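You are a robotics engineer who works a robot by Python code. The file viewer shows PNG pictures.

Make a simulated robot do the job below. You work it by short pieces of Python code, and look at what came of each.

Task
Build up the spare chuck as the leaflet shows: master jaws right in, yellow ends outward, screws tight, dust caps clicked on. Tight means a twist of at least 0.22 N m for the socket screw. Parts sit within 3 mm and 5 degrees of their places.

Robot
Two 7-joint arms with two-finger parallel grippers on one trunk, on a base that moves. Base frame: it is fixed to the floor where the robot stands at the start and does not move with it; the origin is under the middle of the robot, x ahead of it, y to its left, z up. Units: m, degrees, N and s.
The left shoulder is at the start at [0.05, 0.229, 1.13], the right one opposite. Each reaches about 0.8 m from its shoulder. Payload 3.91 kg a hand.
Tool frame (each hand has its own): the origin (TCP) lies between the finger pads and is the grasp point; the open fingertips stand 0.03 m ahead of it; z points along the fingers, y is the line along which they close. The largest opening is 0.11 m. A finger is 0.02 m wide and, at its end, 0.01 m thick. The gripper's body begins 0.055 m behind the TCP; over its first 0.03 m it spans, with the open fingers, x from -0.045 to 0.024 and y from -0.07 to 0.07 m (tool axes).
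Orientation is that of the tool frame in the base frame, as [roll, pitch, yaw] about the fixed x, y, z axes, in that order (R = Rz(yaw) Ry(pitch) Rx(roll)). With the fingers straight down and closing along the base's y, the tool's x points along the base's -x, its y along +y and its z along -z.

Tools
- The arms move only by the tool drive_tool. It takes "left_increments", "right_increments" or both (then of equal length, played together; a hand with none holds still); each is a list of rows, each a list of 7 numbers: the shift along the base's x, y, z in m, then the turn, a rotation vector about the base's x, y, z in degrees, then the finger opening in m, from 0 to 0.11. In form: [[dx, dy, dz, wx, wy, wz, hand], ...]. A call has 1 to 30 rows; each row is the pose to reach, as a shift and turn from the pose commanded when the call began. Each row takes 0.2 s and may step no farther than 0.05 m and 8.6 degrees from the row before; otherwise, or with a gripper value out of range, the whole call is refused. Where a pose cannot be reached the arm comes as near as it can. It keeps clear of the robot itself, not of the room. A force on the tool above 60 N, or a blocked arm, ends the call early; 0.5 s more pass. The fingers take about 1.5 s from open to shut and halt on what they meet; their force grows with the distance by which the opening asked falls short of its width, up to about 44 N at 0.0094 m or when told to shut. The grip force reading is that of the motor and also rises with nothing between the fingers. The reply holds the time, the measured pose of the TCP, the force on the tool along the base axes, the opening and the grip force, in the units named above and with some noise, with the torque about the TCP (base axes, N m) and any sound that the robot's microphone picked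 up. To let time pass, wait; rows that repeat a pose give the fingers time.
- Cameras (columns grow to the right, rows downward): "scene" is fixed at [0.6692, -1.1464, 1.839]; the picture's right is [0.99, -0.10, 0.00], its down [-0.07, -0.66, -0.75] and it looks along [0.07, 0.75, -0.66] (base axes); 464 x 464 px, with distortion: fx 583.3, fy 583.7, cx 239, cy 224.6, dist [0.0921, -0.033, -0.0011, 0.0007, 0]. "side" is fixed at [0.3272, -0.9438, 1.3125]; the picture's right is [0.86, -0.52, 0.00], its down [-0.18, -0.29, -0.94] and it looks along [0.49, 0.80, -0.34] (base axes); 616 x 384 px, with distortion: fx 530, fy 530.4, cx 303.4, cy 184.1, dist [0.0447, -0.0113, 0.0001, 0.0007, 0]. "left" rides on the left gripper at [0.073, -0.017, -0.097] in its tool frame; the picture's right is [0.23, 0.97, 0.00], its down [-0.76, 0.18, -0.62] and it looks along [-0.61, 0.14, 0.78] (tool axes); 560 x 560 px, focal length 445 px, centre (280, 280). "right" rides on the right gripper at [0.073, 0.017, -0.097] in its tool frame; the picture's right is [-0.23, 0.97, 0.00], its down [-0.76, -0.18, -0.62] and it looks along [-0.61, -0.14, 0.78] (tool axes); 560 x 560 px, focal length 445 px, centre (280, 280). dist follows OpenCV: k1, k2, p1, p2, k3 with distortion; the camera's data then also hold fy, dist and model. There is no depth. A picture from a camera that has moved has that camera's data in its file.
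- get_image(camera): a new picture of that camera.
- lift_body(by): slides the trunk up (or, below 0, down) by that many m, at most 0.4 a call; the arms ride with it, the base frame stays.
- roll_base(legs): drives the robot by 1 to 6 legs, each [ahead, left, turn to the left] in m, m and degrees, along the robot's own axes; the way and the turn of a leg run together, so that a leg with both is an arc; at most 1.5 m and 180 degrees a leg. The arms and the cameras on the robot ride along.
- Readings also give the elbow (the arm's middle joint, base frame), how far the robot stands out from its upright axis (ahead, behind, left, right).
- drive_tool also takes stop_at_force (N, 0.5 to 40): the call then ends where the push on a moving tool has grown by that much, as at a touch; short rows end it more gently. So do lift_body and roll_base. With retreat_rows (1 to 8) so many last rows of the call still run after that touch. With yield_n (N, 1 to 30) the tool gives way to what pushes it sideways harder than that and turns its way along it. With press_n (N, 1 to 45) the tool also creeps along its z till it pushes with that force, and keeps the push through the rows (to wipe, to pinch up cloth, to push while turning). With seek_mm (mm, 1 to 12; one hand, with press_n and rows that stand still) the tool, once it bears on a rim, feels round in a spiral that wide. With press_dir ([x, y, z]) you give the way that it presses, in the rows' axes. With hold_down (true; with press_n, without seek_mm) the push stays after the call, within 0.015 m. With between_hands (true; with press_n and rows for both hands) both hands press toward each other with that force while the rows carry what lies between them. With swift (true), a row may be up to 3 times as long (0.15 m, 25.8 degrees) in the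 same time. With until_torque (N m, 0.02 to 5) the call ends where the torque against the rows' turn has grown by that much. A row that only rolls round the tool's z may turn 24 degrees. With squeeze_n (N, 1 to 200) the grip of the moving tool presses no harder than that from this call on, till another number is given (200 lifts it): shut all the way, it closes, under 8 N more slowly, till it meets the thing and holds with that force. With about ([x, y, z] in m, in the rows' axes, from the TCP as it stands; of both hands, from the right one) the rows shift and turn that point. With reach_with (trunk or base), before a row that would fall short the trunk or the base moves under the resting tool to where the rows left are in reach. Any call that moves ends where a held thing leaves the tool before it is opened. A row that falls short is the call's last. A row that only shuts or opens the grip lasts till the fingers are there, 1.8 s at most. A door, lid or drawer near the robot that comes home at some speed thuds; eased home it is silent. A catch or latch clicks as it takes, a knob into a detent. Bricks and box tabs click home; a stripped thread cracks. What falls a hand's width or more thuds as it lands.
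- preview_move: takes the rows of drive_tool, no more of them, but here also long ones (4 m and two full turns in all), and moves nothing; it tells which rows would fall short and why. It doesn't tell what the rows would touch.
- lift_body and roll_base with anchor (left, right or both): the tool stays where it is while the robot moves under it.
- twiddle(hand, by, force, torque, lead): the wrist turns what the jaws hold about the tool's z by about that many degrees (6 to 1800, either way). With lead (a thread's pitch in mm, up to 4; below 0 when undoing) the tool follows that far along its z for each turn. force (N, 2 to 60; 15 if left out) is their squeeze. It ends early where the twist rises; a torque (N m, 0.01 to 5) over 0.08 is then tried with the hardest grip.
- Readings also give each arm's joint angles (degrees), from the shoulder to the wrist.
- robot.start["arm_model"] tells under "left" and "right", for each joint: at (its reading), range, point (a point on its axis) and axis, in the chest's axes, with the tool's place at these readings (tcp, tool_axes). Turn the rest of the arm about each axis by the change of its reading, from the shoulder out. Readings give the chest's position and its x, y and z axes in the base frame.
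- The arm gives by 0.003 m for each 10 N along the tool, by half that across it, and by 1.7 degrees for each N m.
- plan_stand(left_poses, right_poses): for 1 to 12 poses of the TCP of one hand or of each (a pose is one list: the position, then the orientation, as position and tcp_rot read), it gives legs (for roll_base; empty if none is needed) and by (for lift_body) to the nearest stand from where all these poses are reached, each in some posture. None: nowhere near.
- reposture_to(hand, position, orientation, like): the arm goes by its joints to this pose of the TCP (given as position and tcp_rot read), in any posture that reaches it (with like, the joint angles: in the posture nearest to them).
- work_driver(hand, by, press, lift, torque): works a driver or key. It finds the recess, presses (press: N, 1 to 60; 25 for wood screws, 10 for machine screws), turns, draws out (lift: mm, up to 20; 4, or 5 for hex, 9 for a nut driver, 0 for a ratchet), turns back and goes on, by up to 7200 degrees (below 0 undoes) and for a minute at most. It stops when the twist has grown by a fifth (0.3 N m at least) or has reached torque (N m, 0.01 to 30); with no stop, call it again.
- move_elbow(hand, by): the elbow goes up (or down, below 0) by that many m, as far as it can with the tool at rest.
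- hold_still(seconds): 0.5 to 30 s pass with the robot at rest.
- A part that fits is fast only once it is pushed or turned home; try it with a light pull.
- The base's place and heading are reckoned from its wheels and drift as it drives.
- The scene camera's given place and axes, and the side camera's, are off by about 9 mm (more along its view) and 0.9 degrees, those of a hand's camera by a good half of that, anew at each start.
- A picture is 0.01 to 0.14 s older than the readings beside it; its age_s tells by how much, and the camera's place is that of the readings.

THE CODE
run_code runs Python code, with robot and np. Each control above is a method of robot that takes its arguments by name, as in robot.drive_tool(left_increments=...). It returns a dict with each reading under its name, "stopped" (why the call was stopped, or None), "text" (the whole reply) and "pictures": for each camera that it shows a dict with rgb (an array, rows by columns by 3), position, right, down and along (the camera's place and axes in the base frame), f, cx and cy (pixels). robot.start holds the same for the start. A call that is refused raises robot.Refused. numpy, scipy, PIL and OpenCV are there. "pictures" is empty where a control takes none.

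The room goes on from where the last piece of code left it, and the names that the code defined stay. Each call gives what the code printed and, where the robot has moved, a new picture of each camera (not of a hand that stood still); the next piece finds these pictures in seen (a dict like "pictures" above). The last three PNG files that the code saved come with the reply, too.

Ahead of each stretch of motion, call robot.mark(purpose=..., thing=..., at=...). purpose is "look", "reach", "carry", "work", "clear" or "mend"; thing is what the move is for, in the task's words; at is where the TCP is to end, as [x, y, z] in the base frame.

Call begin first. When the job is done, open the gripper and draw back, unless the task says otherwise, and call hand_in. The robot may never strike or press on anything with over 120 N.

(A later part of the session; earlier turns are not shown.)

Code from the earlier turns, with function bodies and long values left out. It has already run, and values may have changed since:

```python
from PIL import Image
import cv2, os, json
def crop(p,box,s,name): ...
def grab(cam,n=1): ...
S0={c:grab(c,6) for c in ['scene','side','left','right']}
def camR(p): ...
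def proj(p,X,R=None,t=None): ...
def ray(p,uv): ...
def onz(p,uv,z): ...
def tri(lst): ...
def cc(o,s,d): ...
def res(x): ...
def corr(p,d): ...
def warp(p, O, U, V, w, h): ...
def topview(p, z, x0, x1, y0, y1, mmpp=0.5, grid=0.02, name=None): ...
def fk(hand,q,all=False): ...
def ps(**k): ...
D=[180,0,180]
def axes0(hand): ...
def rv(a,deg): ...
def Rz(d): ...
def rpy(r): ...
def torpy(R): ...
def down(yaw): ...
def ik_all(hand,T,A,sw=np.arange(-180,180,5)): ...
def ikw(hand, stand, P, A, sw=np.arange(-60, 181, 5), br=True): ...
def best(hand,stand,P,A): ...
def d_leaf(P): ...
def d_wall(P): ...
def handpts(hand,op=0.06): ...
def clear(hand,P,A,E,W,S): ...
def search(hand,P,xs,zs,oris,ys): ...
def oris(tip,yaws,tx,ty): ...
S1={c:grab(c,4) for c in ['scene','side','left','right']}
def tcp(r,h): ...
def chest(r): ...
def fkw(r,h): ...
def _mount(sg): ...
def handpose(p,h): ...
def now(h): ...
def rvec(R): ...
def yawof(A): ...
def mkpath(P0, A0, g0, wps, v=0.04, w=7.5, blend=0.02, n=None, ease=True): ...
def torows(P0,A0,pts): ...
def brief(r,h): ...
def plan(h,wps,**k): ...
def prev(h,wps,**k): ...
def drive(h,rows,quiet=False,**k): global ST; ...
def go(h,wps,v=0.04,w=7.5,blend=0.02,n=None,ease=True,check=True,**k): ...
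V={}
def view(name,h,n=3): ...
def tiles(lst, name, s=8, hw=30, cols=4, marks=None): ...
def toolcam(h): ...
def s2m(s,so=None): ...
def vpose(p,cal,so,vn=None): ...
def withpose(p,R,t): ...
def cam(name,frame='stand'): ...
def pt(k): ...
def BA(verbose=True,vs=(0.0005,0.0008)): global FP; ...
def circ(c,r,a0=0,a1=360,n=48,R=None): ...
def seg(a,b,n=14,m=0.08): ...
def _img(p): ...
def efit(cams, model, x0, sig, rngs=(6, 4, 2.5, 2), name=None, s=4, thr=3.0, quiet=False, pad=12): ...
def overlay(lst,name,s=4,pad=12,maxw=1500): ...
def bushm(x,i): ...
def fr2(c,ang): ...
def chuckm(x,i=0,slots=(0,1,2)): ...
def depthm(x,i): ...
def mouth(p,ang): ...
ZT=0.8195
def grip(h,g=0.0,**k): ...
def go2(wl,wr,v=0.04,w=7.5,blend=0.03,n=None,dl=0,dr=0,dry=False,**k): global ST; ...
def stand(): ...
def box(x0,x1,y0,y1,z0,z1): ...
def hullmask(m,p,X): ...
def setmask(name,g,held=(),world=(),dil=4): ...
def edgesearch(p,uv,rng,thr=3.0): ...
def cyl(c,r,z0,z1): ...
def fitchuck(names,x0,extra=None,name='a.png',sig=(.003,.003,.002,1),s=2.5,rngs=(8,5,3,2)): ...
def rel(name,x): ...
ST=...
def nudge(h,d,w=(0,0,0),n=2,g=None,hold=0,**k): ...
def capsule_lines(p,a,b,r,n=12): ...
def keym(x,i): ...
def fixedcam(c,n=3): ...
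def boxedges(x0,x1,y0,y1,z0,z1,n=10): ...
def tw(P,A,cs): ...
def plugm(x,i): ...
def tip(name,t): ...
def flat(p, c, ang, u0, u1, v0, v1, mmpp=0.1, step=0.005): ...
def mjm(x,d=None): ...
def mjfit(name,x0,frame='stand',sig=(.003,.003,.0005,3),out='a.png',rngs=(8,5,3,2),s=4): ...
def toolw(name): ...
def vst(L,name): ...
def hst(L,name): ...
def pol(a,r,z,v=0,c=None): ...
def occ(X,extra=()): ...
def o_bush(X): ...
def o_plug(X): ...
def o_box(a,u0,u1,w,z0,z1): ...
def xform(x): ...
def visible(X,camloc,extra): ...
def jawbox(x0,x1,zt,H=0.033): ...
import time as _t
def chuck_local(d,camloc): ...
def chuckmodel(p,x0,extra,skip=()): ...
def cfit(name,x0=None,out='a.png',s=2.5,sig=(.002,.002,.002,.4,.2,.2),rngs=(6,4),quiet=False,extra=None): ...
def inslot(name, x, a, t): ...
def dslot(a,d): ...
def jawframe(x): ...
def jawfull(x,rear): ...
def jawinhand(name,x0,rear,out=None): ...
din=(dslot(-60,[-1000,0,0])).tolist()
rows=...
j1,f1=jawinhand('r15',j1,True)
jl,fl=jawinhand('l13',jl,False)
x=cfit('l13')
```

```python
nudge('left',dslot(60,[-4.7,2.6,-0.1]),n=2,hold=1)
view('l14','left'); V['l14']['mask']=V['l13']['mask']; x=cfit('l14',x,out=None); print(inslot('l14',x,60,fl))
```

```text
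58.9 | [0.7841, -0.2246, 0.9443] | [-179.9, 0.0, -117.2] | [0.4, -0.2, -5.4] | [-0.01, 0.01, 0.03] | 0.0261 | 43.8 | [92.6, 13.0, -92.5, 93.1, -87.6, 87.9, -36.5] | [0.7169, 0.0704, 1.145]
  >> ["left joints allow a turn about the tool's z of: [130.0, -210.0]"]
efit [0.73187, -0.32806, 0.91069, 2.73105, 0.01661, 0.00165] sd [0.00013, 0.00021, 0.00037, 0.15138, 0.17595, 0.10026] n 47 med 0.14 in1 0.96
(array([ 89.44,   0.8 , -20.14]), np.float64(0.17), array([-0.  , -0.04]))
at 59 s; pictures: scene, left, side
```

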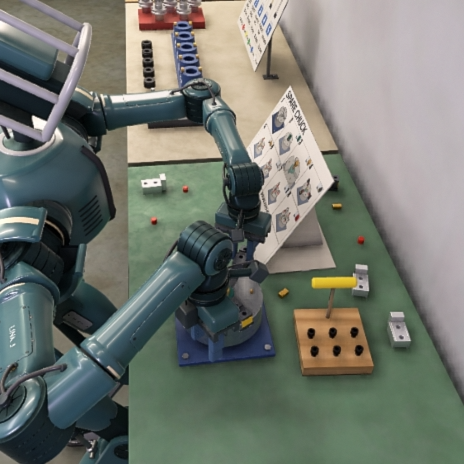

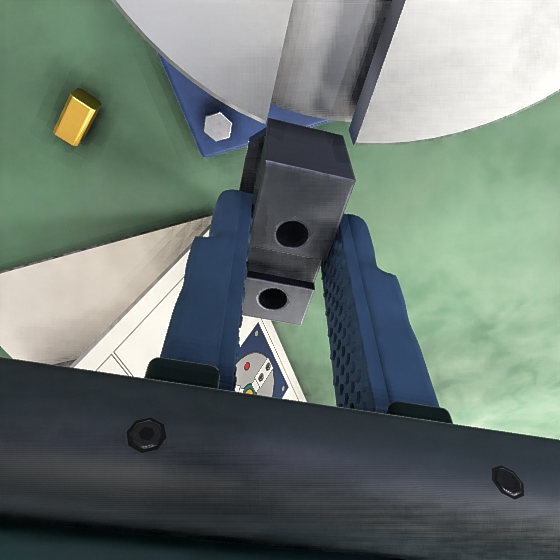

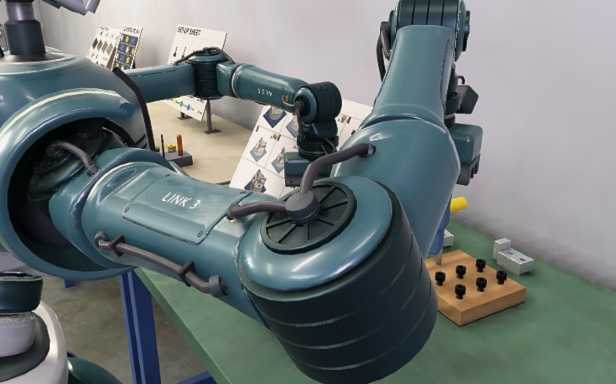

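```python
robot.mark(purpose='work',thing='master jaw',at=pol(60,0.051,0.9425).tolist())
rows=[[*dslot(60,[-d,-0.75,-0.6]).tolist(),0,0,0,0.0] for d in (1.5,3,4.5,6,8,11,15)]
drive('left',rows,stop_at_force=5)
view('l14','left'); V['l14']['mask']=V['l13']['mask']; x=cfit('l14',x,out=None); print(inslot('l14',x,60,fl))
```

```text
STOP: stopped in row 7 (left hand): the force on the tool changed by as much as was asked; the commanded pose now lies on the row's line, as far along as the tool got
60.8 | [0.7814, -0.2327, 0.9439] | [-179.7, -0.1, -116.9] | [3.4, -1.6, -3.5] | [-0.1, -0.06, 0.08] | 0.0261 | 44.1 | [92.6, 11.9, -92.3, 93.0, -87.7, 87.8, -35.4] | [0.7136, 0.0615, 1.146]
  >> ["left joints allow a turn about the tool's z of: [130.0, -210.0]", "stopped in row 7 (left hand): the force on the tool changed by as much as was asked; the commanded pose now lies on the row's line, as far along as the tool got"]
efit [0.73297, -0.32702, 0.90937, 2.89006, 0.00875, 0.10039] sd [9e-05, 0.00013, 0.00024, 0.12178, 0.18371, 0.10504] n 58 med 0.11 in1 0.98
(array([ 79.47,  -0.01, -18.96]), np.float64(0.19), array([-0.01, -0.37]))
at 61 s; pictures: scene, left, side
```

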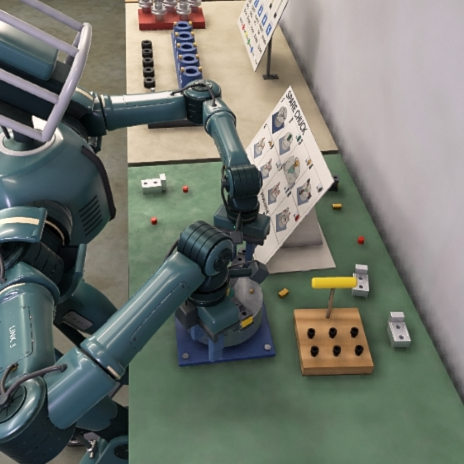

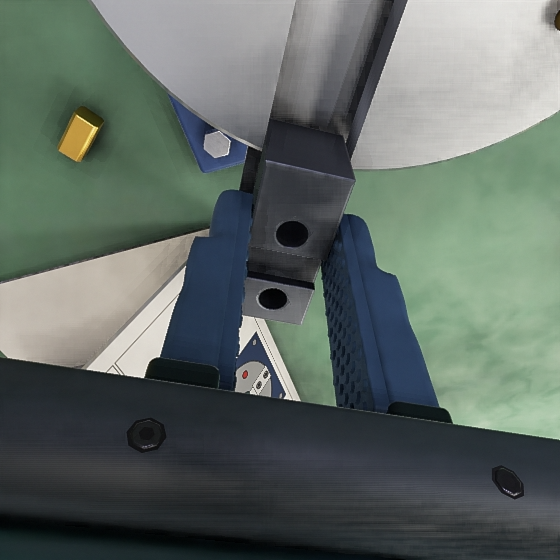

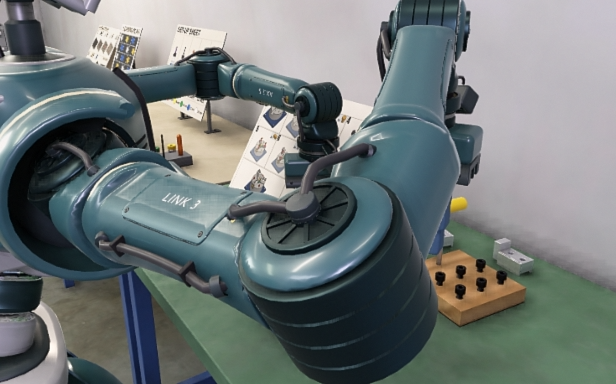

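```python
rows=[[*dslot(60,[-d,-0.5,z]).tolist(),0,0,0,0.0] for d,z in ((-0.5,-1.0),(-0.5,-2.0),(0,-2.3),(2,-2.3),(5,-2.3),(10,-2.2),(15,-2.1),(20,-2),(25,-2),(30,-2),(35,-2),(40,-2),(45,-2),(50,-2),(54,-2),(57,-2),(59,-2))]
drive('left',rows,stop_at_force=9)
view('l15','left'); V['l15']['mask']=V['l13']['mask']; x=cfit('l15',x,out='a.png'); jl,fl=jawinhand('l15',jl,False); print(inslot('l15',x,60,fl))
```

```text
STOP: stopped in row 14 (left hand): the force on the tool changed by as much as was asked; the commanded pose now lies on the row's line, as far along as the tool got
64.2 | [0.7625, -0.2688, 0.9431] | [-179.9, -0.1, -117.1] | [0.8, -2.4, -0.3] | [-0.01, 0.0, 0.0] | 0.0261 | 43.7 | [92.5, 5.9, -92.2, 90.8, -87.6, 87.9, -31.7] | [0.7182, 0.0276, 1.1449]
  >> ["left joints allow a turn about the tool's z of: [140.0, -200.0]", "stopped in row 14 (left hand): the force on the tool changed by as much as was asked; the commanded pose now lies on the row's line, as far along as the tool got"]
efit [0.73214, -0.32792, 0.91128, 2.84221, 0.05338, 0.00246] sd [9e-05, 5e-05, 0.00019, 0.06226, 0.15673, 0.18426] n 45 med 0.11 in1 0.98
efit [-0.02576, 0.0001, -0.0199, -0.1118, 0.03374] sd [0.0001, 0.00012, 0.00019, 0.18274, 0.12892] n 91 med 0.20 in1 0.86
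(array([ 39.62,   0.24, -20.37]), np.float64(0.11), array([-0.08, -0.13]))
at 64 s; pictures: scene, left, side, a.png
```

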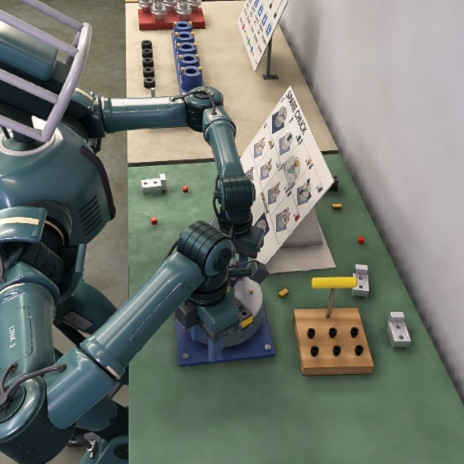

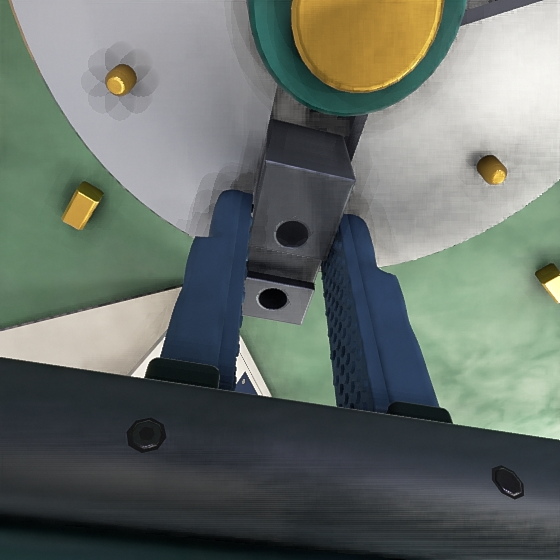

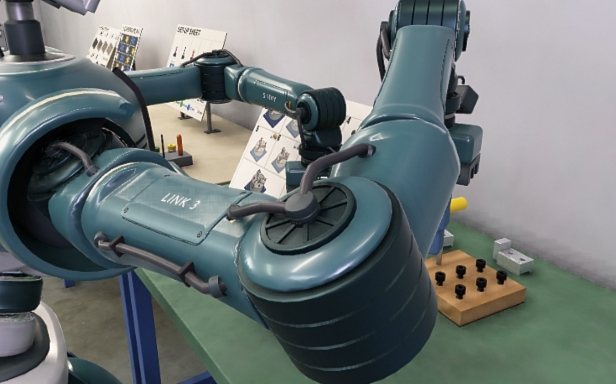

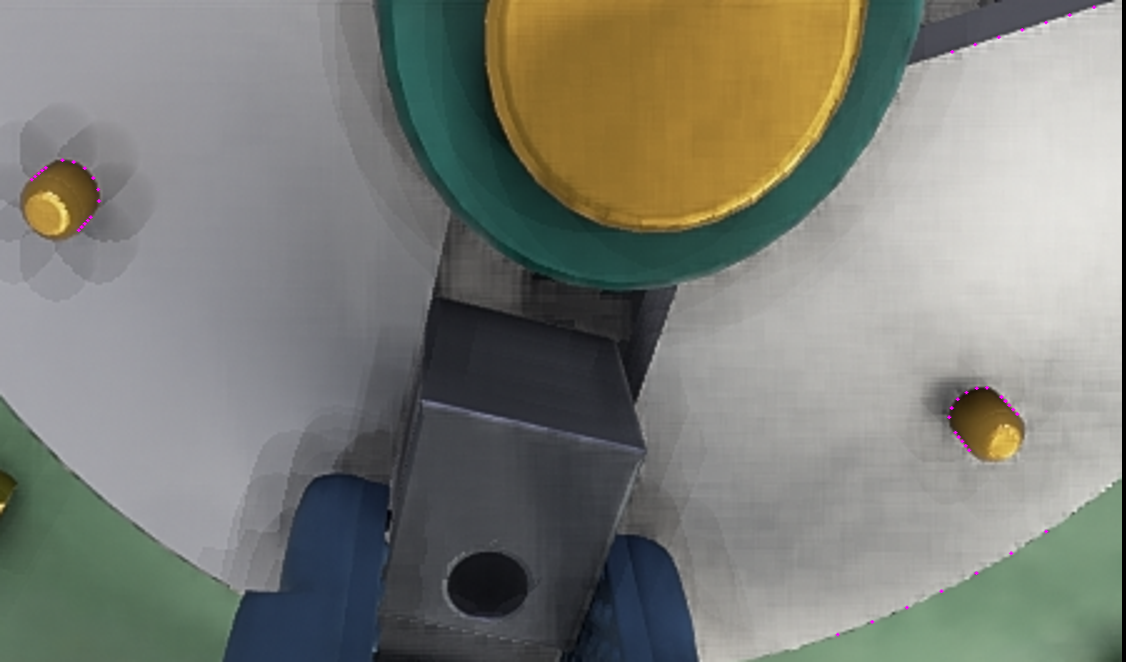

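```python
rows=[[*dslot(60,[-d,-0.3,0.2]).tolist(),0,0,0,0.0] for d in (1,3,6,9,12,14.5,16.5,18.5)]
drive('left',rows,stop_at_force=14)
view('l15','left'); V['l15']['mask']=V['l13']['mask']; x=cfit('l15',x,out=None); jl,fl=jawinhand('l15',jl,False); print(inslot('l15',x,60,fl))
```

```text
66.0 | [0.7538, -0.2829, 0.9437] | [180.0, 0.3, -117.1] | [3.6, 7.3, 2.5] | [-0.03, 0.05, -0.15] | 0.0261 | 44.3 | [92.5, 3.2, -92.2, 89.6, -87.7, 88.2, -30.2] | [0.7168, 0.0171, 1.1444]
  >> ["left joints allow a turn about the tool's z of: [140.0, -200.0]"]
efit [0.73435, -0.32817, 0.91011, 2.785, 0.10083, 0.02459] sd [0.0001, 6e-05, 0.00017, 0.07048, 0.14093, 0.16898] n 57 med 0.10 in1 1.00
efit [-0.0253, -1e-05, -0.02082, 0.21454, -0.49744] sd [0.00018, 0.00018, 0.00037, 0.23847, 0.22103] n 80 med 0.27 in1 0.79
(array([ 25.36,   0.11, -21.5 ]), np.float64(0.05), array([ 0.27, -0.18]))
at 66 s; pictures: scene, left, side
```

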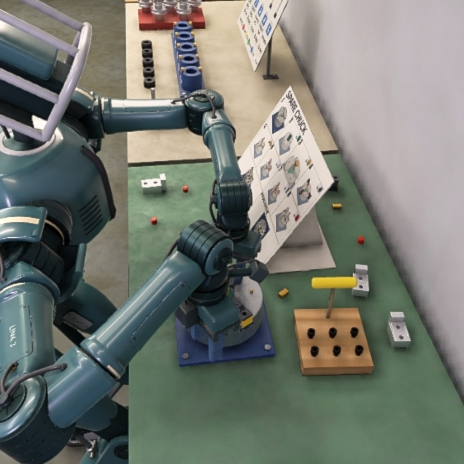

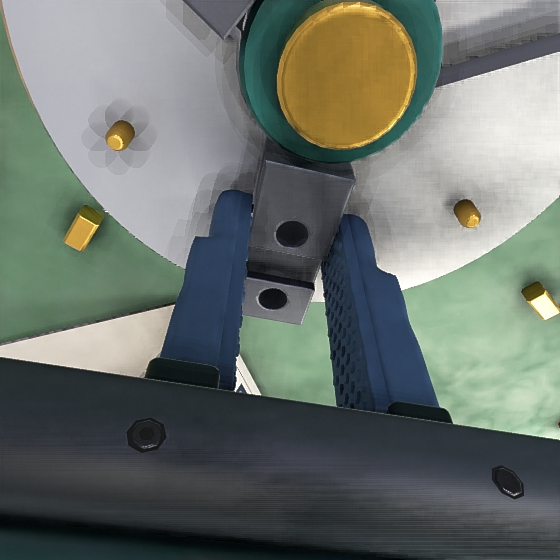

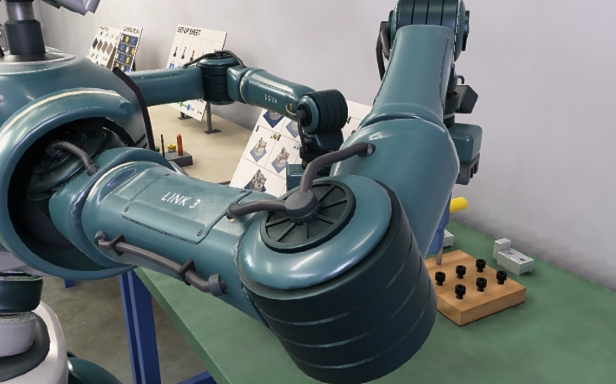

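```python
robot.mark(purpose='clear',thing='master jaw',at=[0.755,-0.28,0.99])
o=dslot(60,[1.5,0,0])
drive('left',[[o[0],o[1],0,0,0,0,0.033],[o[0],o[1],0.001,0,0,0,0.042],[o[0],o[1],0.012,0,0,0,0.042],[o[0],o[1],0.035,0,0,0,0.042],[o[0],o[1],0.05,0,0,0,0.042]],quiet=True); view('l16','left'); view('r17','right')
sc_,sd_=fixedcam('scene'),fixedcam('side')
hst([np.array(crop(sc_,(0,250,140,464),4,'a.png')),np.array(crop(dict(rgb=S1['side']['rgb']),(0,260,140,384),5,'a.png'))],'a.png')
crop(V['r17'],(0,170,140,430),4,'b.png'); print(ST['chest position'],ST['stands out'])
```

```text
[0.356, -0.2084, 1.1315] [0.46, 0.295, 0.295, 0.593]
at 68 s; pictures: scene, left, side, a.png, b.png
```

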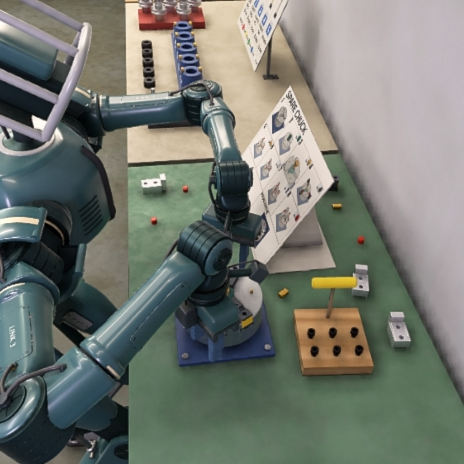

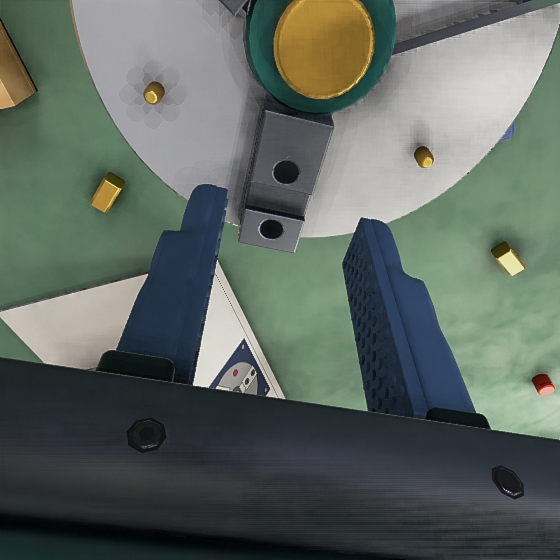

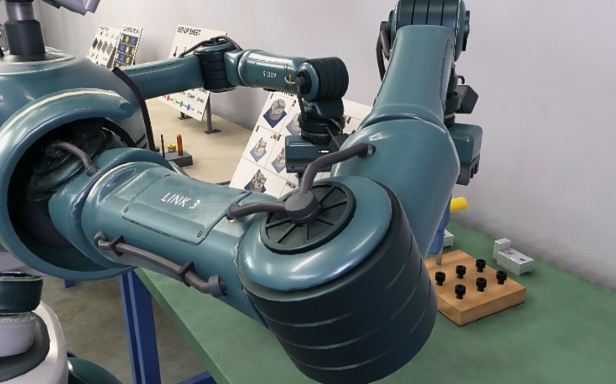

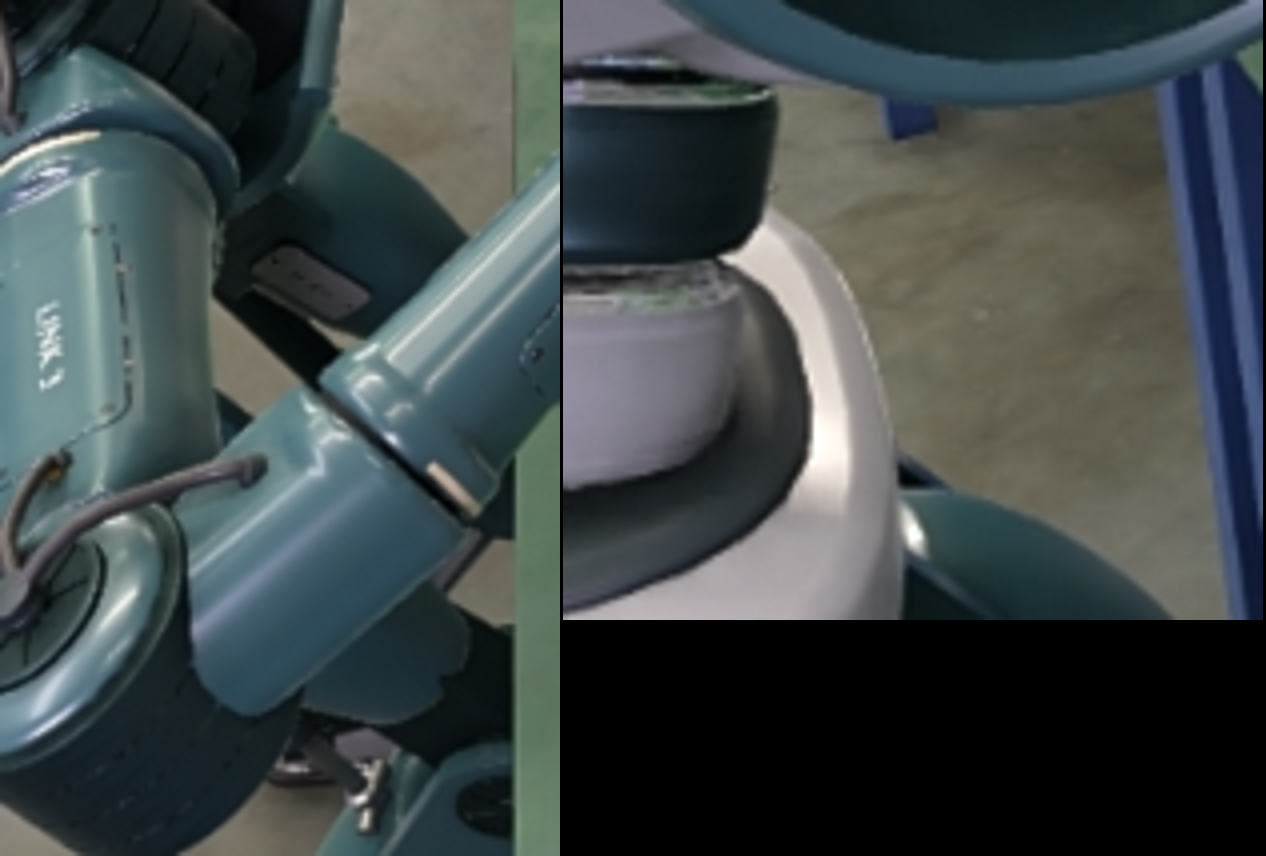

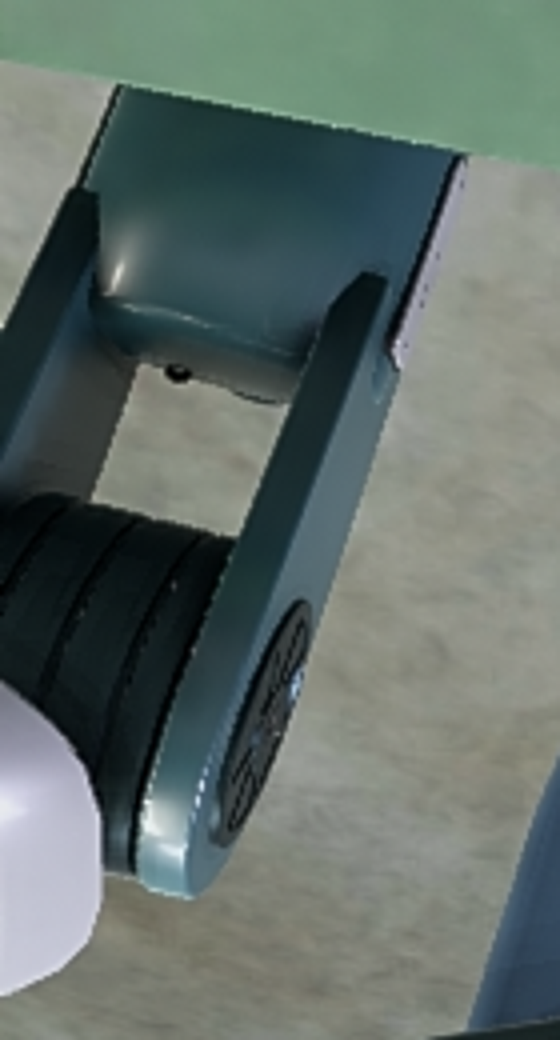

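```python
c0=np.array([0.356,-0.209,0])
print('hip cap',tri([(cam('r17'),(66.5,350.5)),(cam('scene'),(4,379.5))])-c0)
print('thigh plate',tri([(cam('r17'),(107,236)),(cam('scene'),(60,415.5))])-c0)
def hull_on(p,uv,ax,val):
    o,d=ray(p,uv); return (o+d*(val-o[ax])/d[ax]-c0).round(3)
for uv in [(25,375),(25,400),(0,418),(0,341)]: print('pelvis r',uv,[hull_on(cam('r17'),uv,2,z) for z in(0.75,0.8,0.85)])
for uv in [(0,348),(25,344),(42,328),(46,314)]: print('pelvis sc',uv,[hull_on(cam('scene'),uv,2,z) for z in(0.75,0.8,0.85)])
for uv in [(0,383),(30,370),(49,345),(67,360),(55,312)]: print('pelvis sd',uv,[hull_on(cam('side'),uv,2,z) for z in(0.8,0.85,0.9)])
print('table edge',[onz(cam('r17'),uv,ZT).round(4) for uv in((5,186),(280,242),(555,296))],onz(cam('l0'),(351,211),ZT),onz(cam('l0'),(10,155),ZT))
print('wall foot',[onz(cam(n),uv,ZT).round(4) for n,uv in(('r3',(556,307)),('r3',(300,358)),('r2',(300,367)),('r2',(60,417)),('scene',(339,154)),('scene',(400,275)))])
for x in (1.04,1.08,1.12,1.16,1.2):
    for z in (0.87,1.15,1.3): print(x,z,ps(left_poses=[[x,0.1,z]+D]),'|',ps(left_poses=[[x,-0.2,z]+D]))
```

```text
hip cap [-0.0783 -0.1839  0.7745]
thigh plate [ 0.0079 -0.1868  0.6259]
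pelvis r (25, 375) [array([-0.185, -0.112,  0.75 ]), array([-0.115, -0.137,  0.8  ]), array([-0.045, -0.162,  0.85 ])]
pelvis r (25, 400) [array([-0.247, -0.109,  0.75 ]), array([-0.17 , -0.134,  0.8  ]), array([-0.093, -0.159,  0.85 ])]
pelvis r (0, 418) [array([-0.308, -0.067,  0.75 ]), array([-0.224, -0.097,  0.8  ]), array([-0.14 , -0.127,  0.85 ])]
pelvis r (0, 341) [array([-0.119, -0.083,  0.75 ]), array([-0.057, -0.112,  0.8  ]), array([ 0.005, -0.14 ,  0.85 ])]
pelvis sc (0, 348) [array([-0.11, -0.09,  0.75]), array([-0.09 , -0.129,  0.8  ]), array([-0.071, -0.168,  0.85 ])]
pelvis sc (25, 344) [array([-0.059, -0.083,  0.75 ]), array([-0.041, -0.123,  0.8  ]), array([-0.024, -0.162,  0.85 ])]
pelvis sc (42, 328) [array([-0.029, -0.041,  0.75 ]), array([-0.013, -0.083,  0.8  ]), array([ 0.003, -0.124,  0.85 ])]
pelvis sc (46, 314) [array([-0.026, -0.   ,  0.75 ]), array([-0.011, -0.044,  0.8  ]), array([ 0.005, -0.087,  0.85 ])]
pelvis sd (0, 383) [array([-0.08 , -0.005,  0.8  ]), array([-0.074, -0.076,  0.85 ]), array([-0.069, -0.146,  0.9  ])]
pelvis sd (30, 370) [array([-0.042,  0.002,  0.8  ]), array([-0.041, -0.069,  0.85 ]), array([-0.039, -0.14 ,  0.9  ])]
pelvis sd (49, 345) [array([-0.013,  0.048,  0.8  ]), array([-0.014, -0.028,  0.85 ]), array([-0.015, -0.103,  0.9  ])]
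pelvis sd (67, 360) [array([ 0.005, -0.003,  0.8  ]), array([ 0.002, -0.074,  0.85 ]), array([-0.001, -0.145,  0.9  ])]
pelvis sd (55, 312) [array([0.007, 0.137, 0.8  ]), array([0.004, 0.052, 0.85 ]), array([ 0.   , -0.032,  0.9  ])]
table edge [array([ 0.5318, -0.3535,  0.8195]), array([ 0.5427, -0.6018,  0.8195]), array([ 0.5582, -0.9011,  0.8195])] [0.5004 0.2685 0.8195] [ 0.518  -0.0498  0.8195]
wall foot [array([ 1.16  , -0.077 ,  0.8195]), array([ 1.1679, -0.2851,  0.8195]), array([ 1.1827, -0.5817,  0.8195]), array([ 1.2021, -0.9027,  0.8195]), array([1.137 , 0.2979, 0.8195]), array([ 1.1693, -0.2118,  0.8195])]
1.04 0.87 legs: [[0.0, 0.075, 0.0], [0.0, 0.0, -15.0]] by: 0.0 | legs: [[0.0, 0.0, -90.0]] by: -0.2
1.04 1.15 legs: [[-0.075, 0.225, 0.0], [0.0, 0.0, -60.0]] by: 0.1 | legs: [[-0.075, 0.0, 0.0], [0.0, 0.0, -60.0]] by: 0.1
1.04 1.3 legs: None by: None | legs: None by: None
1.08 0.87 legs: [[0.0, 0.15, 0.0], [0.0, 0.0, -90.0]] by: -0.2 | legs: [[0.0, 0.0, -90.0]] by: -0.2
1.08 1.15 legs: None by: None | legs: [[-0.075, 0.075, 0.0], [0.0, 0.0, -90.0]] by: 0.1
1.08 1.3 legs: None by: None | legs: None by: None
1.12 0.87 legs: None by: None | legs: [[0.0, 0.0, -90.0]] by: -0.2
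1.12 1.15 legs: None by: None | legs: None by: None
1.12 1.3 legs: None by: None | legs: None by: None
1.16 0.87 legs: None by: None | legs: None by: None
1.16 1.15 legs: None by: None | legs: None by: None
1.16 1.3 legs: None by: None | legs: None by: None
1.2 0.87 legs: None by: None | legs: None by: None
1.2 1.15 legs: None by: None | legs: None by: None
1.2 1.3 legs: None by: None | legs: None by: None
at 68 s; pictures: scene, side
```

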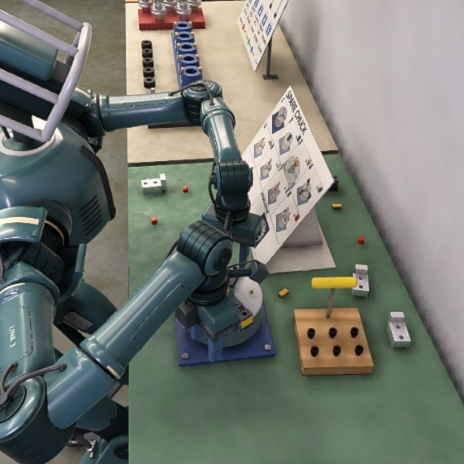

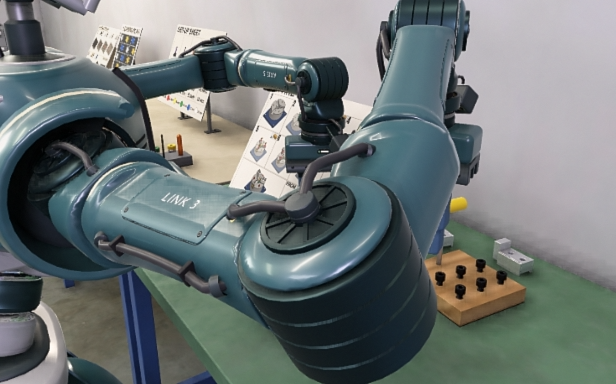

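```python
print([onz(cam(n),uv,0).round(3) for n,uv in(('r0',(441,15)),('r0',(484,3)),('r0',(35,145)),('l0',(291,57)),('l0',(330,65)))])
def up(im,s): return np.array(Image.fromarray(im).resize((im.shape[1]*s,im.shape[0]*s),Image.BICUBIC))
hst([up(S0['scene']['rgb'][168:220,315:355],16),up(S0['side']['rgb'][230:384,100:240],5)],'a.png')
sc0=cam('scene')
for nm,uv,z in(('m3 hole',(334.7,177.3),0.8525),('m3 near bottom',(333,191),ZT),('k3',(125+847/4,150+222/4),0.829)): print(nm,onz(sc0,uv,z))
print([pt(k) for k in('lf0','lf1','lf2','cap3')])
```

```text
[array([0.548, 0.223, 0.   ]), array([0.547, 0.323, 0.   ]), array([ 0.605, -0.895,  0.   ]), array([0.55 , 0.231, 0.   ]), array([0.545, 0.331, 0.   ])]
m3 hole [1.0844 0.1395 0.8525]
m3 near bottom [1.0798 0.1199 0.8195]
k3 [1.0724 0.0448 0.829 ]
[array([ 0.8299, -0.1877,  0.8235]), array([0.8046, 0.2326, 0.8235]), array([ 0.9812, -0.1766,  1.0842]), array([ 1.1027, -0.0918,  0.8315])]
at 68 s; pictures: a.png
```

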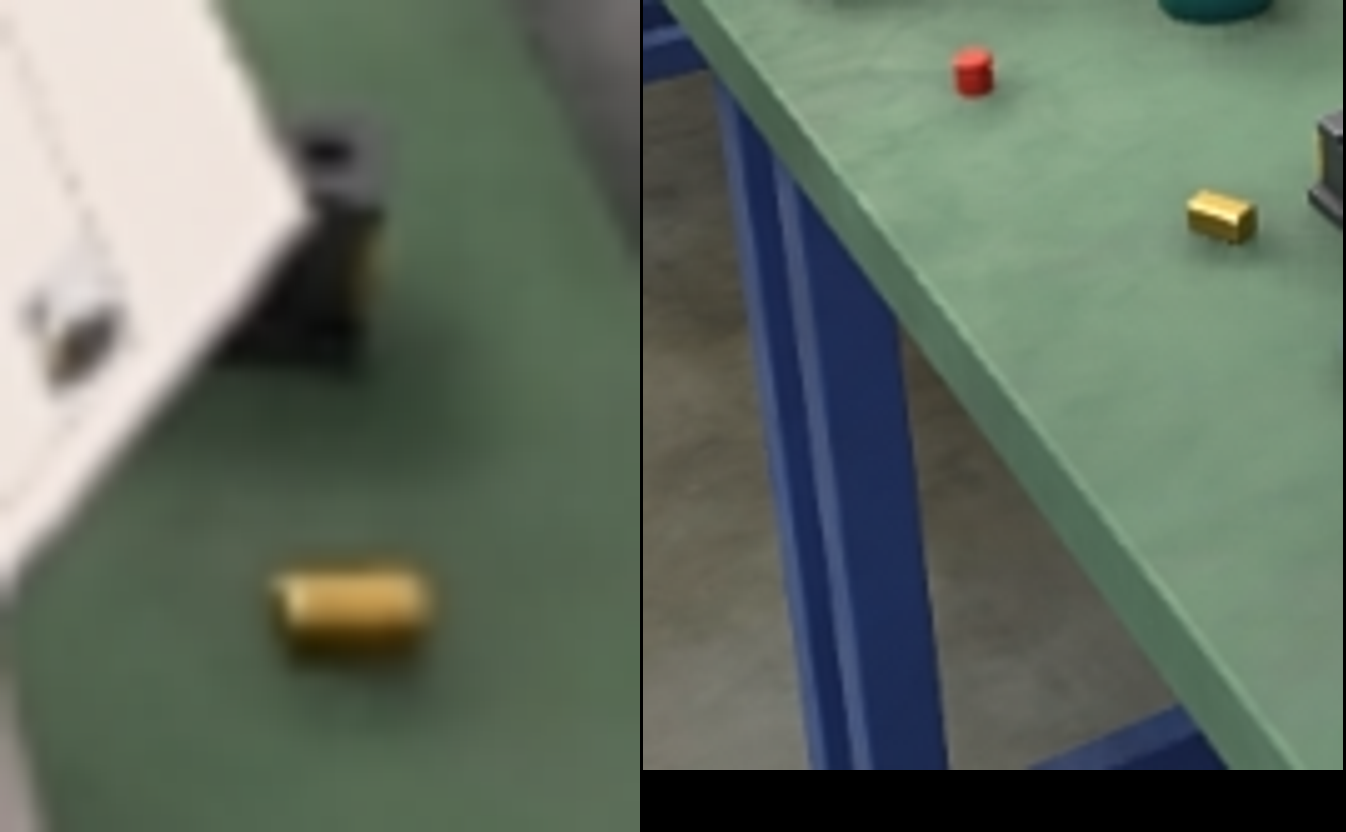

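```python
LF0=pt('lf0'); LFU=pt('lf1')-LF0; LFV=pt('lf2')-LF0
def d_wall(P): return (1.154-0.052*P[:,1])-P[:,0]
def edge_x(y): return 0.5145-0.05*y
def handpts(hand):
    sg=1 if hand=='right' else -1; pts=[];rad=[]
    for x in(-0.024,0.024):
        for y in(-0.056,-0.028,0,0.028,0.056):
            for z in(-0.055,-0.078,-0.10): pts.append([x,y,z]); rad.append(0)
    for y in(-0.028,0.028):
        for z in(-0.06,-0.105): pts.append([-0.045,y,z]); rad.append(0)
    pts.append([0.083 if hand=='left' else 0.087,0.02*sg,-0.11]); rad.append(0.021); pts.append([0.05,0.012*sg,-0.125]); rad.append(0.015)
    for z,r in((-0.11,0.033),(-0.135,0.035),(-0.16,0.036),(-0.19,0.045)): pts.append([0,0,z]); rad.append(r)
    for y in(-0.03,0.03):
        for z in(0.025,0,-0.03): pts.append([0,y,z]); rad.append(0.01)
    return np.array(pts),np.array(rad)
HP={h:handpts(h) for h in('left','right')}
TT=np.linspace(0,1,21)[:,None]; RF=np.interp(TT[:,0],[0,0.12,0.62,0.68,1],[0.036,0.036,0.04,0.047,0.055])
def clear2(hand,P,A,E,W,S):
    hp,hr=HP[hand]; Xh=P+hp@A.T; Xa=np.r_[W+TT*(E-W),E+TT*(S-E)]; ra=np.r_[RF,np.full(21,0.055)]
    return (d_leaf(Xa)-ra).min(),(d_leaf(Xh)-hr).min(),(d_wall(Xh)-hr).min()
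def hipclear(st):
    dz=st[3]-1.13; fx=np.interp(dz,[-0.05,0,0.05,0.1,0.15],[-0.06,-0.02,0.01,0.03,0.035])
    B=np.array([[fx,0.19,0],[fx,-0.19,0],[-0.13,0.19,0],[-0.13,-0.19,0],[0.005,0.125,0],[0.005,-0.125,0]])@Rz(st[2]).T+[st[0],st[1],0]
    return (edge_x(B[:,1])-B[:,0]).min()
def legclear(st): return np.hypot(0.546-st[0],0.20-st[1])-0.295
A3=down(-3); P3=np.array([1.073,0.14,0.8725]); out=[]
for hd in(-15,-30,-45,-60,-75,-90):
    for z in(1.08,1.13,1.18,1.23,1.28):
        bb=None
        for y in np.arange(-0.15,0.06,0.025):
            x=0.3; x+=hipclear((x,y,hd,z))-0.025
            while legclear((x,y,hd,z))<0.025: x-=0.002
            st=(x,y,hd,z)
            for s,q,E,W,S,m in ikw('left',st,P3,A3,np.arange(-60,91,5),br=False):
                if m<3: continue
                c=clear2('left',P3,A3,E,W,S)
                if bb is None or c[0]>bb[0][0]: bb=(c,np.round(st,3),s,q.round(0),round(m),S.round(3))
        if bb: print(np.round(bb[0],3),*bb[1:])
```

```text
[0.002 0.053 0.026] [  0.454  -0.15  -15.      1.08 ] -30 [ 118.    4.  143.   72. -144.  -57.  -33.] 4 [0.561 0.058 1.08 ]
[0.009 0.053 0.026] [  0.454  -0.15  -15.      1.13 ] -35 [ 111.    4.  141.   70. -136.  -55.  -36.] 6 [0.561 0.058 1.13 ]
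[0.006 0.053 0.026] [  0.429  -0.15  -15.      1.18 ] -35 [ 101.    8.  144.   57. -137.  -55.  -32.] 3 [0.537 0.058 1.18 ]
[-0.     0.053  0.026] [  0.409  -0.125 -15.      1.23 ] -40 [  89.    8.  142.   42. -133.  -58.  -25.] 5 [0.516 0.083 1.23 ]
[-0.004  0.053  0.026] [  0.403  -0.1   -15.      1.28 ] 35 [  78.   25. -142.   25.  141.  -59.    2.] 5 [0.51  0.108 1.28 ]
[0.013 0.053 0.026] [  0.424  -0.125 -30.      1.08 ] -15 [ 128.   24.  144.   78. -160.  -50.  -26.] 3 [0.581 0.048 1.08 ]
[0.016 0.053 0.026] [  0.411  -0.15  -30.      1.13 ] 0 [-55. 143. -23.  70.   0.  47. 164.] 4 [0.568 0.023 1.13 ]
[0.01  0.053 0.026] [  0.384  -0.125 -30.      1.18 ] -30 [ 104.   25.  144.   59. -142.  -53.  -31.] 3 [0.542 0.048 1.18 ]
[0.003 0.053 0.026] [  0.366  -0.1   -30.      1.23 ] -40 [  91.   23.  142.   46. -132.  -56.  -28.] 5 [0.524 0.073 1.23 ]
[0.002 0.053 0.026] [  0.361  -0.075 -30.      1.28 ] 35 [  79.   43. -140.   32.  140.  -56.    4.] 7 [0.518 0.098 1.28 ]
[0.015 0.053 0.026] [  0.394  -0.1   -45.      1.08 ] -5 [142.  41. 134.  79.   7.  48. 159.] 13 [0.591 0.027 1.08 ]
[0.016 0.053 0.026] [  0.366  -0.075 -45.      1.13 ] -5 [-51. 136. -35.  70.   7.  47. 163.] 9 [0.563 0.052 1.13 ]
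[0.015 0.053 0.026] [  0.345  -0.075 -45.      1.18 ] 0 [-63. 129. -22.  59.   0.  48. 168.] 3 [0.543 0.052 1.18 ]
[0.005 0.053 0.026] [  0.331  -0.05  -45.      1.23 ] -40 [  92.   37.  141.   48. -132.  -55.  -28.] 6 [0.528 0.077 1.23 ]
[0.005 0.053 0.026] [  0.327  -0.05  -45.      1.28 ] 30 [  78.   60. -141.   35.  145.  -53.    2.] 6 [0.525 0.077 1.28 ]
[0.008 0.053 0.026] [  0.351  -0.075 -60.      1.08 ] -10 [151.  52. 113.  71.  13.  52. 153.] 19 [ 0.575 -0.004  1.08 ]
[0.012 0.053 0.026] [  0.332  -0.05  -60.      1.13 ] -5 [143.  59. 126.  65.   7.  50. 160.] 12 [0.555 0.021 1.13 ]
[0.013 0.053 0.026] [  0.317  -0.025 -60.      1.18 ] -5 [127.  63. 141.  58.   7.  49. 164.] 6 [0.54  0.046 1.18 ]
[0.007 0.053 0.026] [  0.308  -0.025 -60.      1.23 ] -35 [  94.   57.  143.   47. -137.  -54.  -30.] 4 [0.531 0.046 1.23 ]
[0.007 0.053 0.026] [  0.305  -0.025 -60.      1.28 ] 20 [  70.   75. -142.   35.  156.  -52.   -5.] 5 [0.529 0.046 1.28 ]
[-0.     0.053  0.026] [  0.317  -0.025 -75.      1.08 ] -10 [ -8. 118. -92.  62.  12.  57. 154.] 18 [ 0.552 -0.014  1.08 ]
[0.004 0.053 0.026] [  0.309  -0.025 -75.      1.13 ] -10 [-10. 111. -90.  57.  12.  55. 155.] 17 [ 0.543 -0.014  1.13 ]
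[0.006 0.053 0.026] [  0.303  -0.025 -75.      1.18 ] -10 [166.  77.  95.  50.  12.  53. 156.] 4 [ 0.537 -0.014  1.18 ]
[0.008 0.053 0.026] [  0.295  -0.    -75.      1.23 ] -5 [140.  85. 126.  42.   6.  52. 161.] 11 [0.529 0.011 1.23 ]
[0.005 0.053 0.026] [  0.296  -0.    -75.      1.28 ] -5 [  25.   83. -120.   31.    6.   53.  162.] 10 [0.53  0.011 1.28 ]
[-0.02   0.053  0.026] [  0.293  -0.    -90.      1.08 ] 0 [  43.  117. -136.   42.    0.   67.  158.] 11 [ 0.522 -0.05   1.08 ]
[-0.013  0.053  0.026] [  0.293  -0.    -90.      1.13 ] 10 [  59.  116. -142.   40.  -11.   63.  162.] 5 [ 0.522 -0.05   1.13 ]
[-0.015  0.053  0.026] [  0.293  -0.    -90.      1.18 ] 35 [  85.  119. -141.   34.  141.  -65.  -11.] 6 [ 0.522 -0.05   1.18 ]
[-0.013  0.053  0.026] [  0.293  -0.    -90.      1.23 ] -20 [ 111.  106.  140.   22. -158.  -64.  -26.] 6 [ 0.522 -0.05   1.23 ]
at 68 s; pictures: none, as the robot has not moved
```

```python
def lookR(d):
    z=np.array(d,float); z/=np.linalg.norm(z); x=np.cross([0,0,1.],z); x/=np.linalg.norm(x); return np.array([x,np.cross(z,x),z]).T
def probe(dx,dy,hd,by):
    s=stand(); R0=Rz(s[2]); c=np.array([s[0],s[1],s[3]+by])+R0@np.array([dx,dy,0]); R=Rz(s[2]+hd); kw={}
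    for h,sg in(('left',1),('right',-1)):
        L=[]
        for d in([1,0,0],[0.1,sg,0],[0.5,0.3*sg,0.9],[0.3,0.3*sg,-1],[-0.5,sg,-0.3]):
            d=np.array(d,float); d/=np.linalg.norm(d); P=c+R@(np.array([0.05,0.229*sg,0])+d*(0.585+0.19)); L.append(P.round(4).tolist()+[float(a) for a in torpy(R@lookR(d))])
        kw[h+'_poses']=L
    return ps(**kw)
t0=_t.time()
print(probe(0,0,0,0),probe(-0.075,0,-30,0),_t.time()-t0)
for dx,dy,hd,by in[(0,0,-15,0),(0,0,-30,0),(0,-0.3,-30,0),(0,0,-45,0),(-0.075,0,-45,0),(0,-0.3,-60,0),(0.075,-0.3,0,0),(0,0,-30,0.1),(0,0,-30,-0.1),(0,0,-45,-0.1),(0.075,0,0,-0.1),(0.075,0,0,0.1)]:
    print((dx,dy,hd,by),probe(dx,dy,hd,by))
print(_t.time()-t0)
```

```text
legs: None by: None legs: None by: None 0.4693112373352051
(0, 0, -15, 0) legs: None by: None
(0, 0, -30, 0) legs: None by: None
(0, -0.3, -30, 0) legs: None by: None
(0, 0, -45, 0) legs: None by: None
(-0.075, 0, -45, 0) legs: None by: None
(0, -0.3, -60, 0) legs: None by: None
(0.075, -0.3, 0, 0) legs: None by: None
(0, 0, -30, 0.1) legs: None by: None
(0, 0, -30, -0.1) legs: None by: None
(0, 0, -45, -0.1) legs: None by: None
(0.075, 0, 0, -0.1) legs: None by: None
(0.075, 0, 0, 0.1) legs: None by: None
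3.1544899940490723
at 68 s; pictures: scene, side
```

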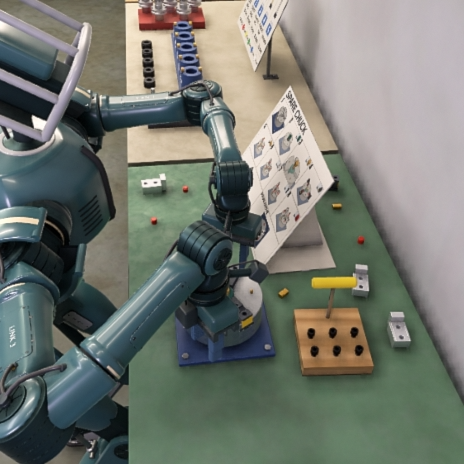

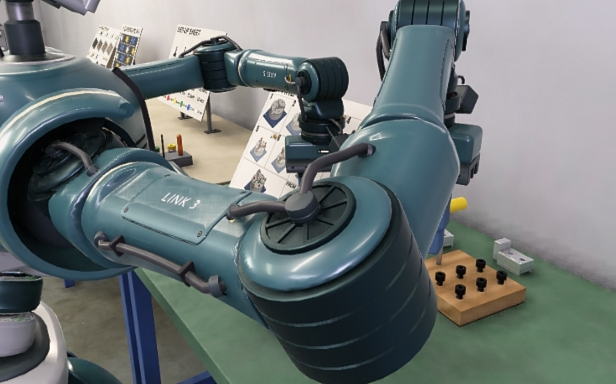

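```python
def probe(dx,dy,hd,by,L=0.575):
    s=stand(); R0=Rz(s[2]); c=np.array([s[0],s[1],s[3]+by])+R0@np.array([dx,dy,0]); R=Rz(s[2]+hd); kw={}
    for h,sg in(('left',1),('right',-1)):
        Ls=[]
        for d in([1,0,0],[0.1,sg,0],[1,0.3*sg,0.25]):
            d=np.array(d,float); d/=np.linalg.norm(d); P=c+R@(np.array([0.05,0.229*sg,-0.19])+d*L); Ls.append(P.round(4).tolist()+[float(a) for a in torpy(R@down(90*sg))])
        kw[h+'_poses']=Ls
    return ps(**kw)
for dx,dy,hd,by in[(0,0,0,0),(-0.075,0,-30,0),(0,0,-15,0),(0,0,-30,0),(0,-0.3,-30,0),(0,0,-45,0),(-0.075,0,-45,0),(0,-0.3,-60,0),(0.075,-0.3,0,0),(0,0,-30,0.1),(0,0,-30,-0.1),(0,0,-45,-0.1),(0.075,0,0,-0.1),(0.075,0,0,0.1)]:
    print((dx,dy,hd,by),probe(dx,dy,hd,by))
```

```text
(0, 0, 0, 0) legs: [] by: 0.0
(-0.075, 0, -30, 0) legs: [[-0.075, 0.0, 0.0], [0.0, 0.0, -30.0]] by: 0.0
(0, 0, -15, 0) legs: [[0.0, 0.0, -15.0]] by: 0.0
(0, 0, -30, 0) legs: None by: None
(0, -0.3, -30, 0) legs: None by: None
(0, 0, -45, 0) legs: None by: None
(-0.075, 0, -45, 0) legs: None by: None
(0, -0.3, -60, 0) legs: None by: None
(0.075, -0.3, 0, 0) legs: None by: None
(0, 0, -30, 0.1) legs: None by: None
(0, 0, -30, -0.1) legs: None by: None
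(0, 0, -45, -0.1) legs: None by: None
(0.075, 0, 0, -0.1) legs: None by: None
(0.075, 0, 0, 0.1) legs: None by: None
at 68 s; pictures: scene, side
```

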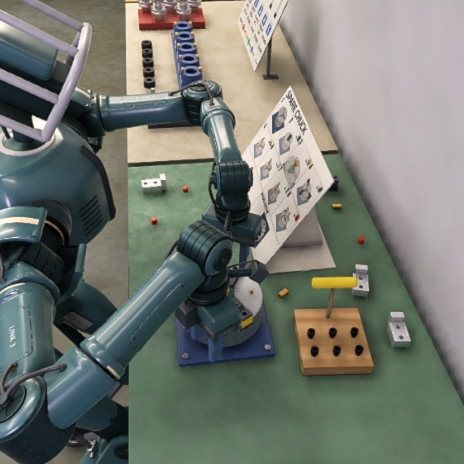

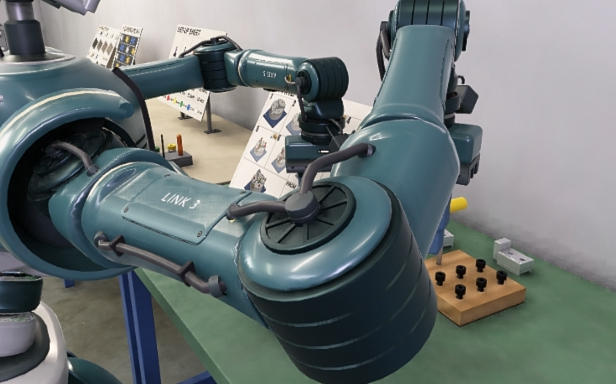

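```python
def okp(dx,dy,hd,by):
    t=probe(dx,dy,hd,by)
    if 'None' in t: return '.'
    return 'Y' if abs(float(t.split('by:')[1])-by)<0.01 else '?'
for hd in(0,-15,-30,-60,-90):
    for by in(-0.3,-0.2,-0.1,0,0.1):
        print(hd,by,' '.join(''.join(okp(dx,dy,hd,by) for dy in(0.15,0,-0.3)) for dx in(-0.075,0,0.075)))
```

```text
0 -0.3 YYY .YY ...
0 -0.2 YYY YYY ...
0 -0.1 YYY YYY ...
0 0 YYY YYY ...
0 0.1 YYY YYY ...
-15 -0.3 YYY ... ...
-15 -0.2 YYY ..Y ...
-15 -0.1 YYY .YY ...
-15 0 YYY .YY ...
-15 0.1 YYY ..Y ...
-30 -0.3 YYY ... ...
-30 -0.2 YYY ... ...
-30 -0.1 YYY ... ...
-30 0 YYY ... ...
-30 0.1 YYY ... ...
-60 -0.3 YYY ... ...
-60 -0.2 YYY ..Y ...
-60 -0.1 YYY ... ...
-60 0 YYY ... ...
-60 0.1 YYY ... ...
-90 -0.3 YYY .YY ...
-90 -0.2 YYY YYY ...
-90 -0.1 YYY ..Y ...
-90 0 YYY ..Y ...
-90 0.1 YYY ..Y ...
at 68 s; pictures: scene, side
```

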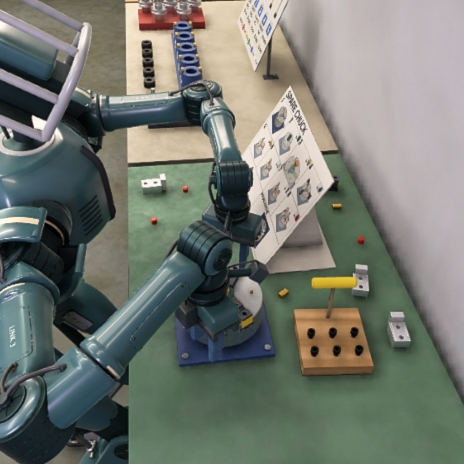

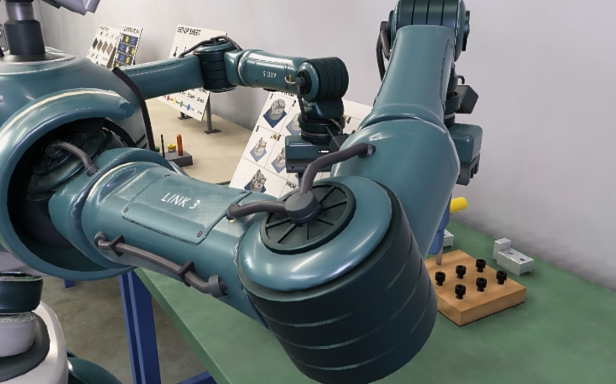

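```python
def armpts(r,h):
    c,Rc=chest(r); T,A,pts=fk(h,r[h+'_joint angles'],True); return c+pts@Rc.T
pts=armpts(ST,'left'); E,W=pts[4],pts[5]; print(pts,ST['left_elbow'])
def strip(p,a,b,ext=0.08):
    u=(b-a)/np.linalg.norm(b-a); v=np.cross(u,np.array(p['position'])-(a+b)/2); v/=np.linalg.norm(v); s=0.0003; L=np.linalg.norm(b-a)
    im=warp(p,a-u*ext+v*0.07,u*s,-v*s,int((L+ext+0.12)/s),int(0.14/s)).copy()
    for k in range(-6,7):
        r_=int((0.07-k*0.01)/s); cv2.putText(im,str(k*10),(2,r_+4),0,0.4,(255,255,0),1)
        for t in np.arange(0,L+0.11,0.02): cv2.circle(im,(int((t+ext)/s),r_),1,(255,0,255),-1)
    return im
ptr=armpts(ST,'right')
vst([strip(sd_,W,E),strip(sc_,W,E),strip(sc_,ptr[5],ptr[4])],'a.png')
```

```text
[[ 0.4077 -0.0443  1.1315]
 [ 0.4083  0.0201  1.1315]
 [ 0.5006  0.0242  1.1424]
 [ 0.7167  0.0137  1.1684]
 [ 0.742  -0.0808  1.1744]
 [ 0.7536 -0.2843  1.1825]
 [ 0.7537 -0.2843  1.1275]] [0.7155, 0.011, 1.1664]
at 68 s; pictures: a.png
```

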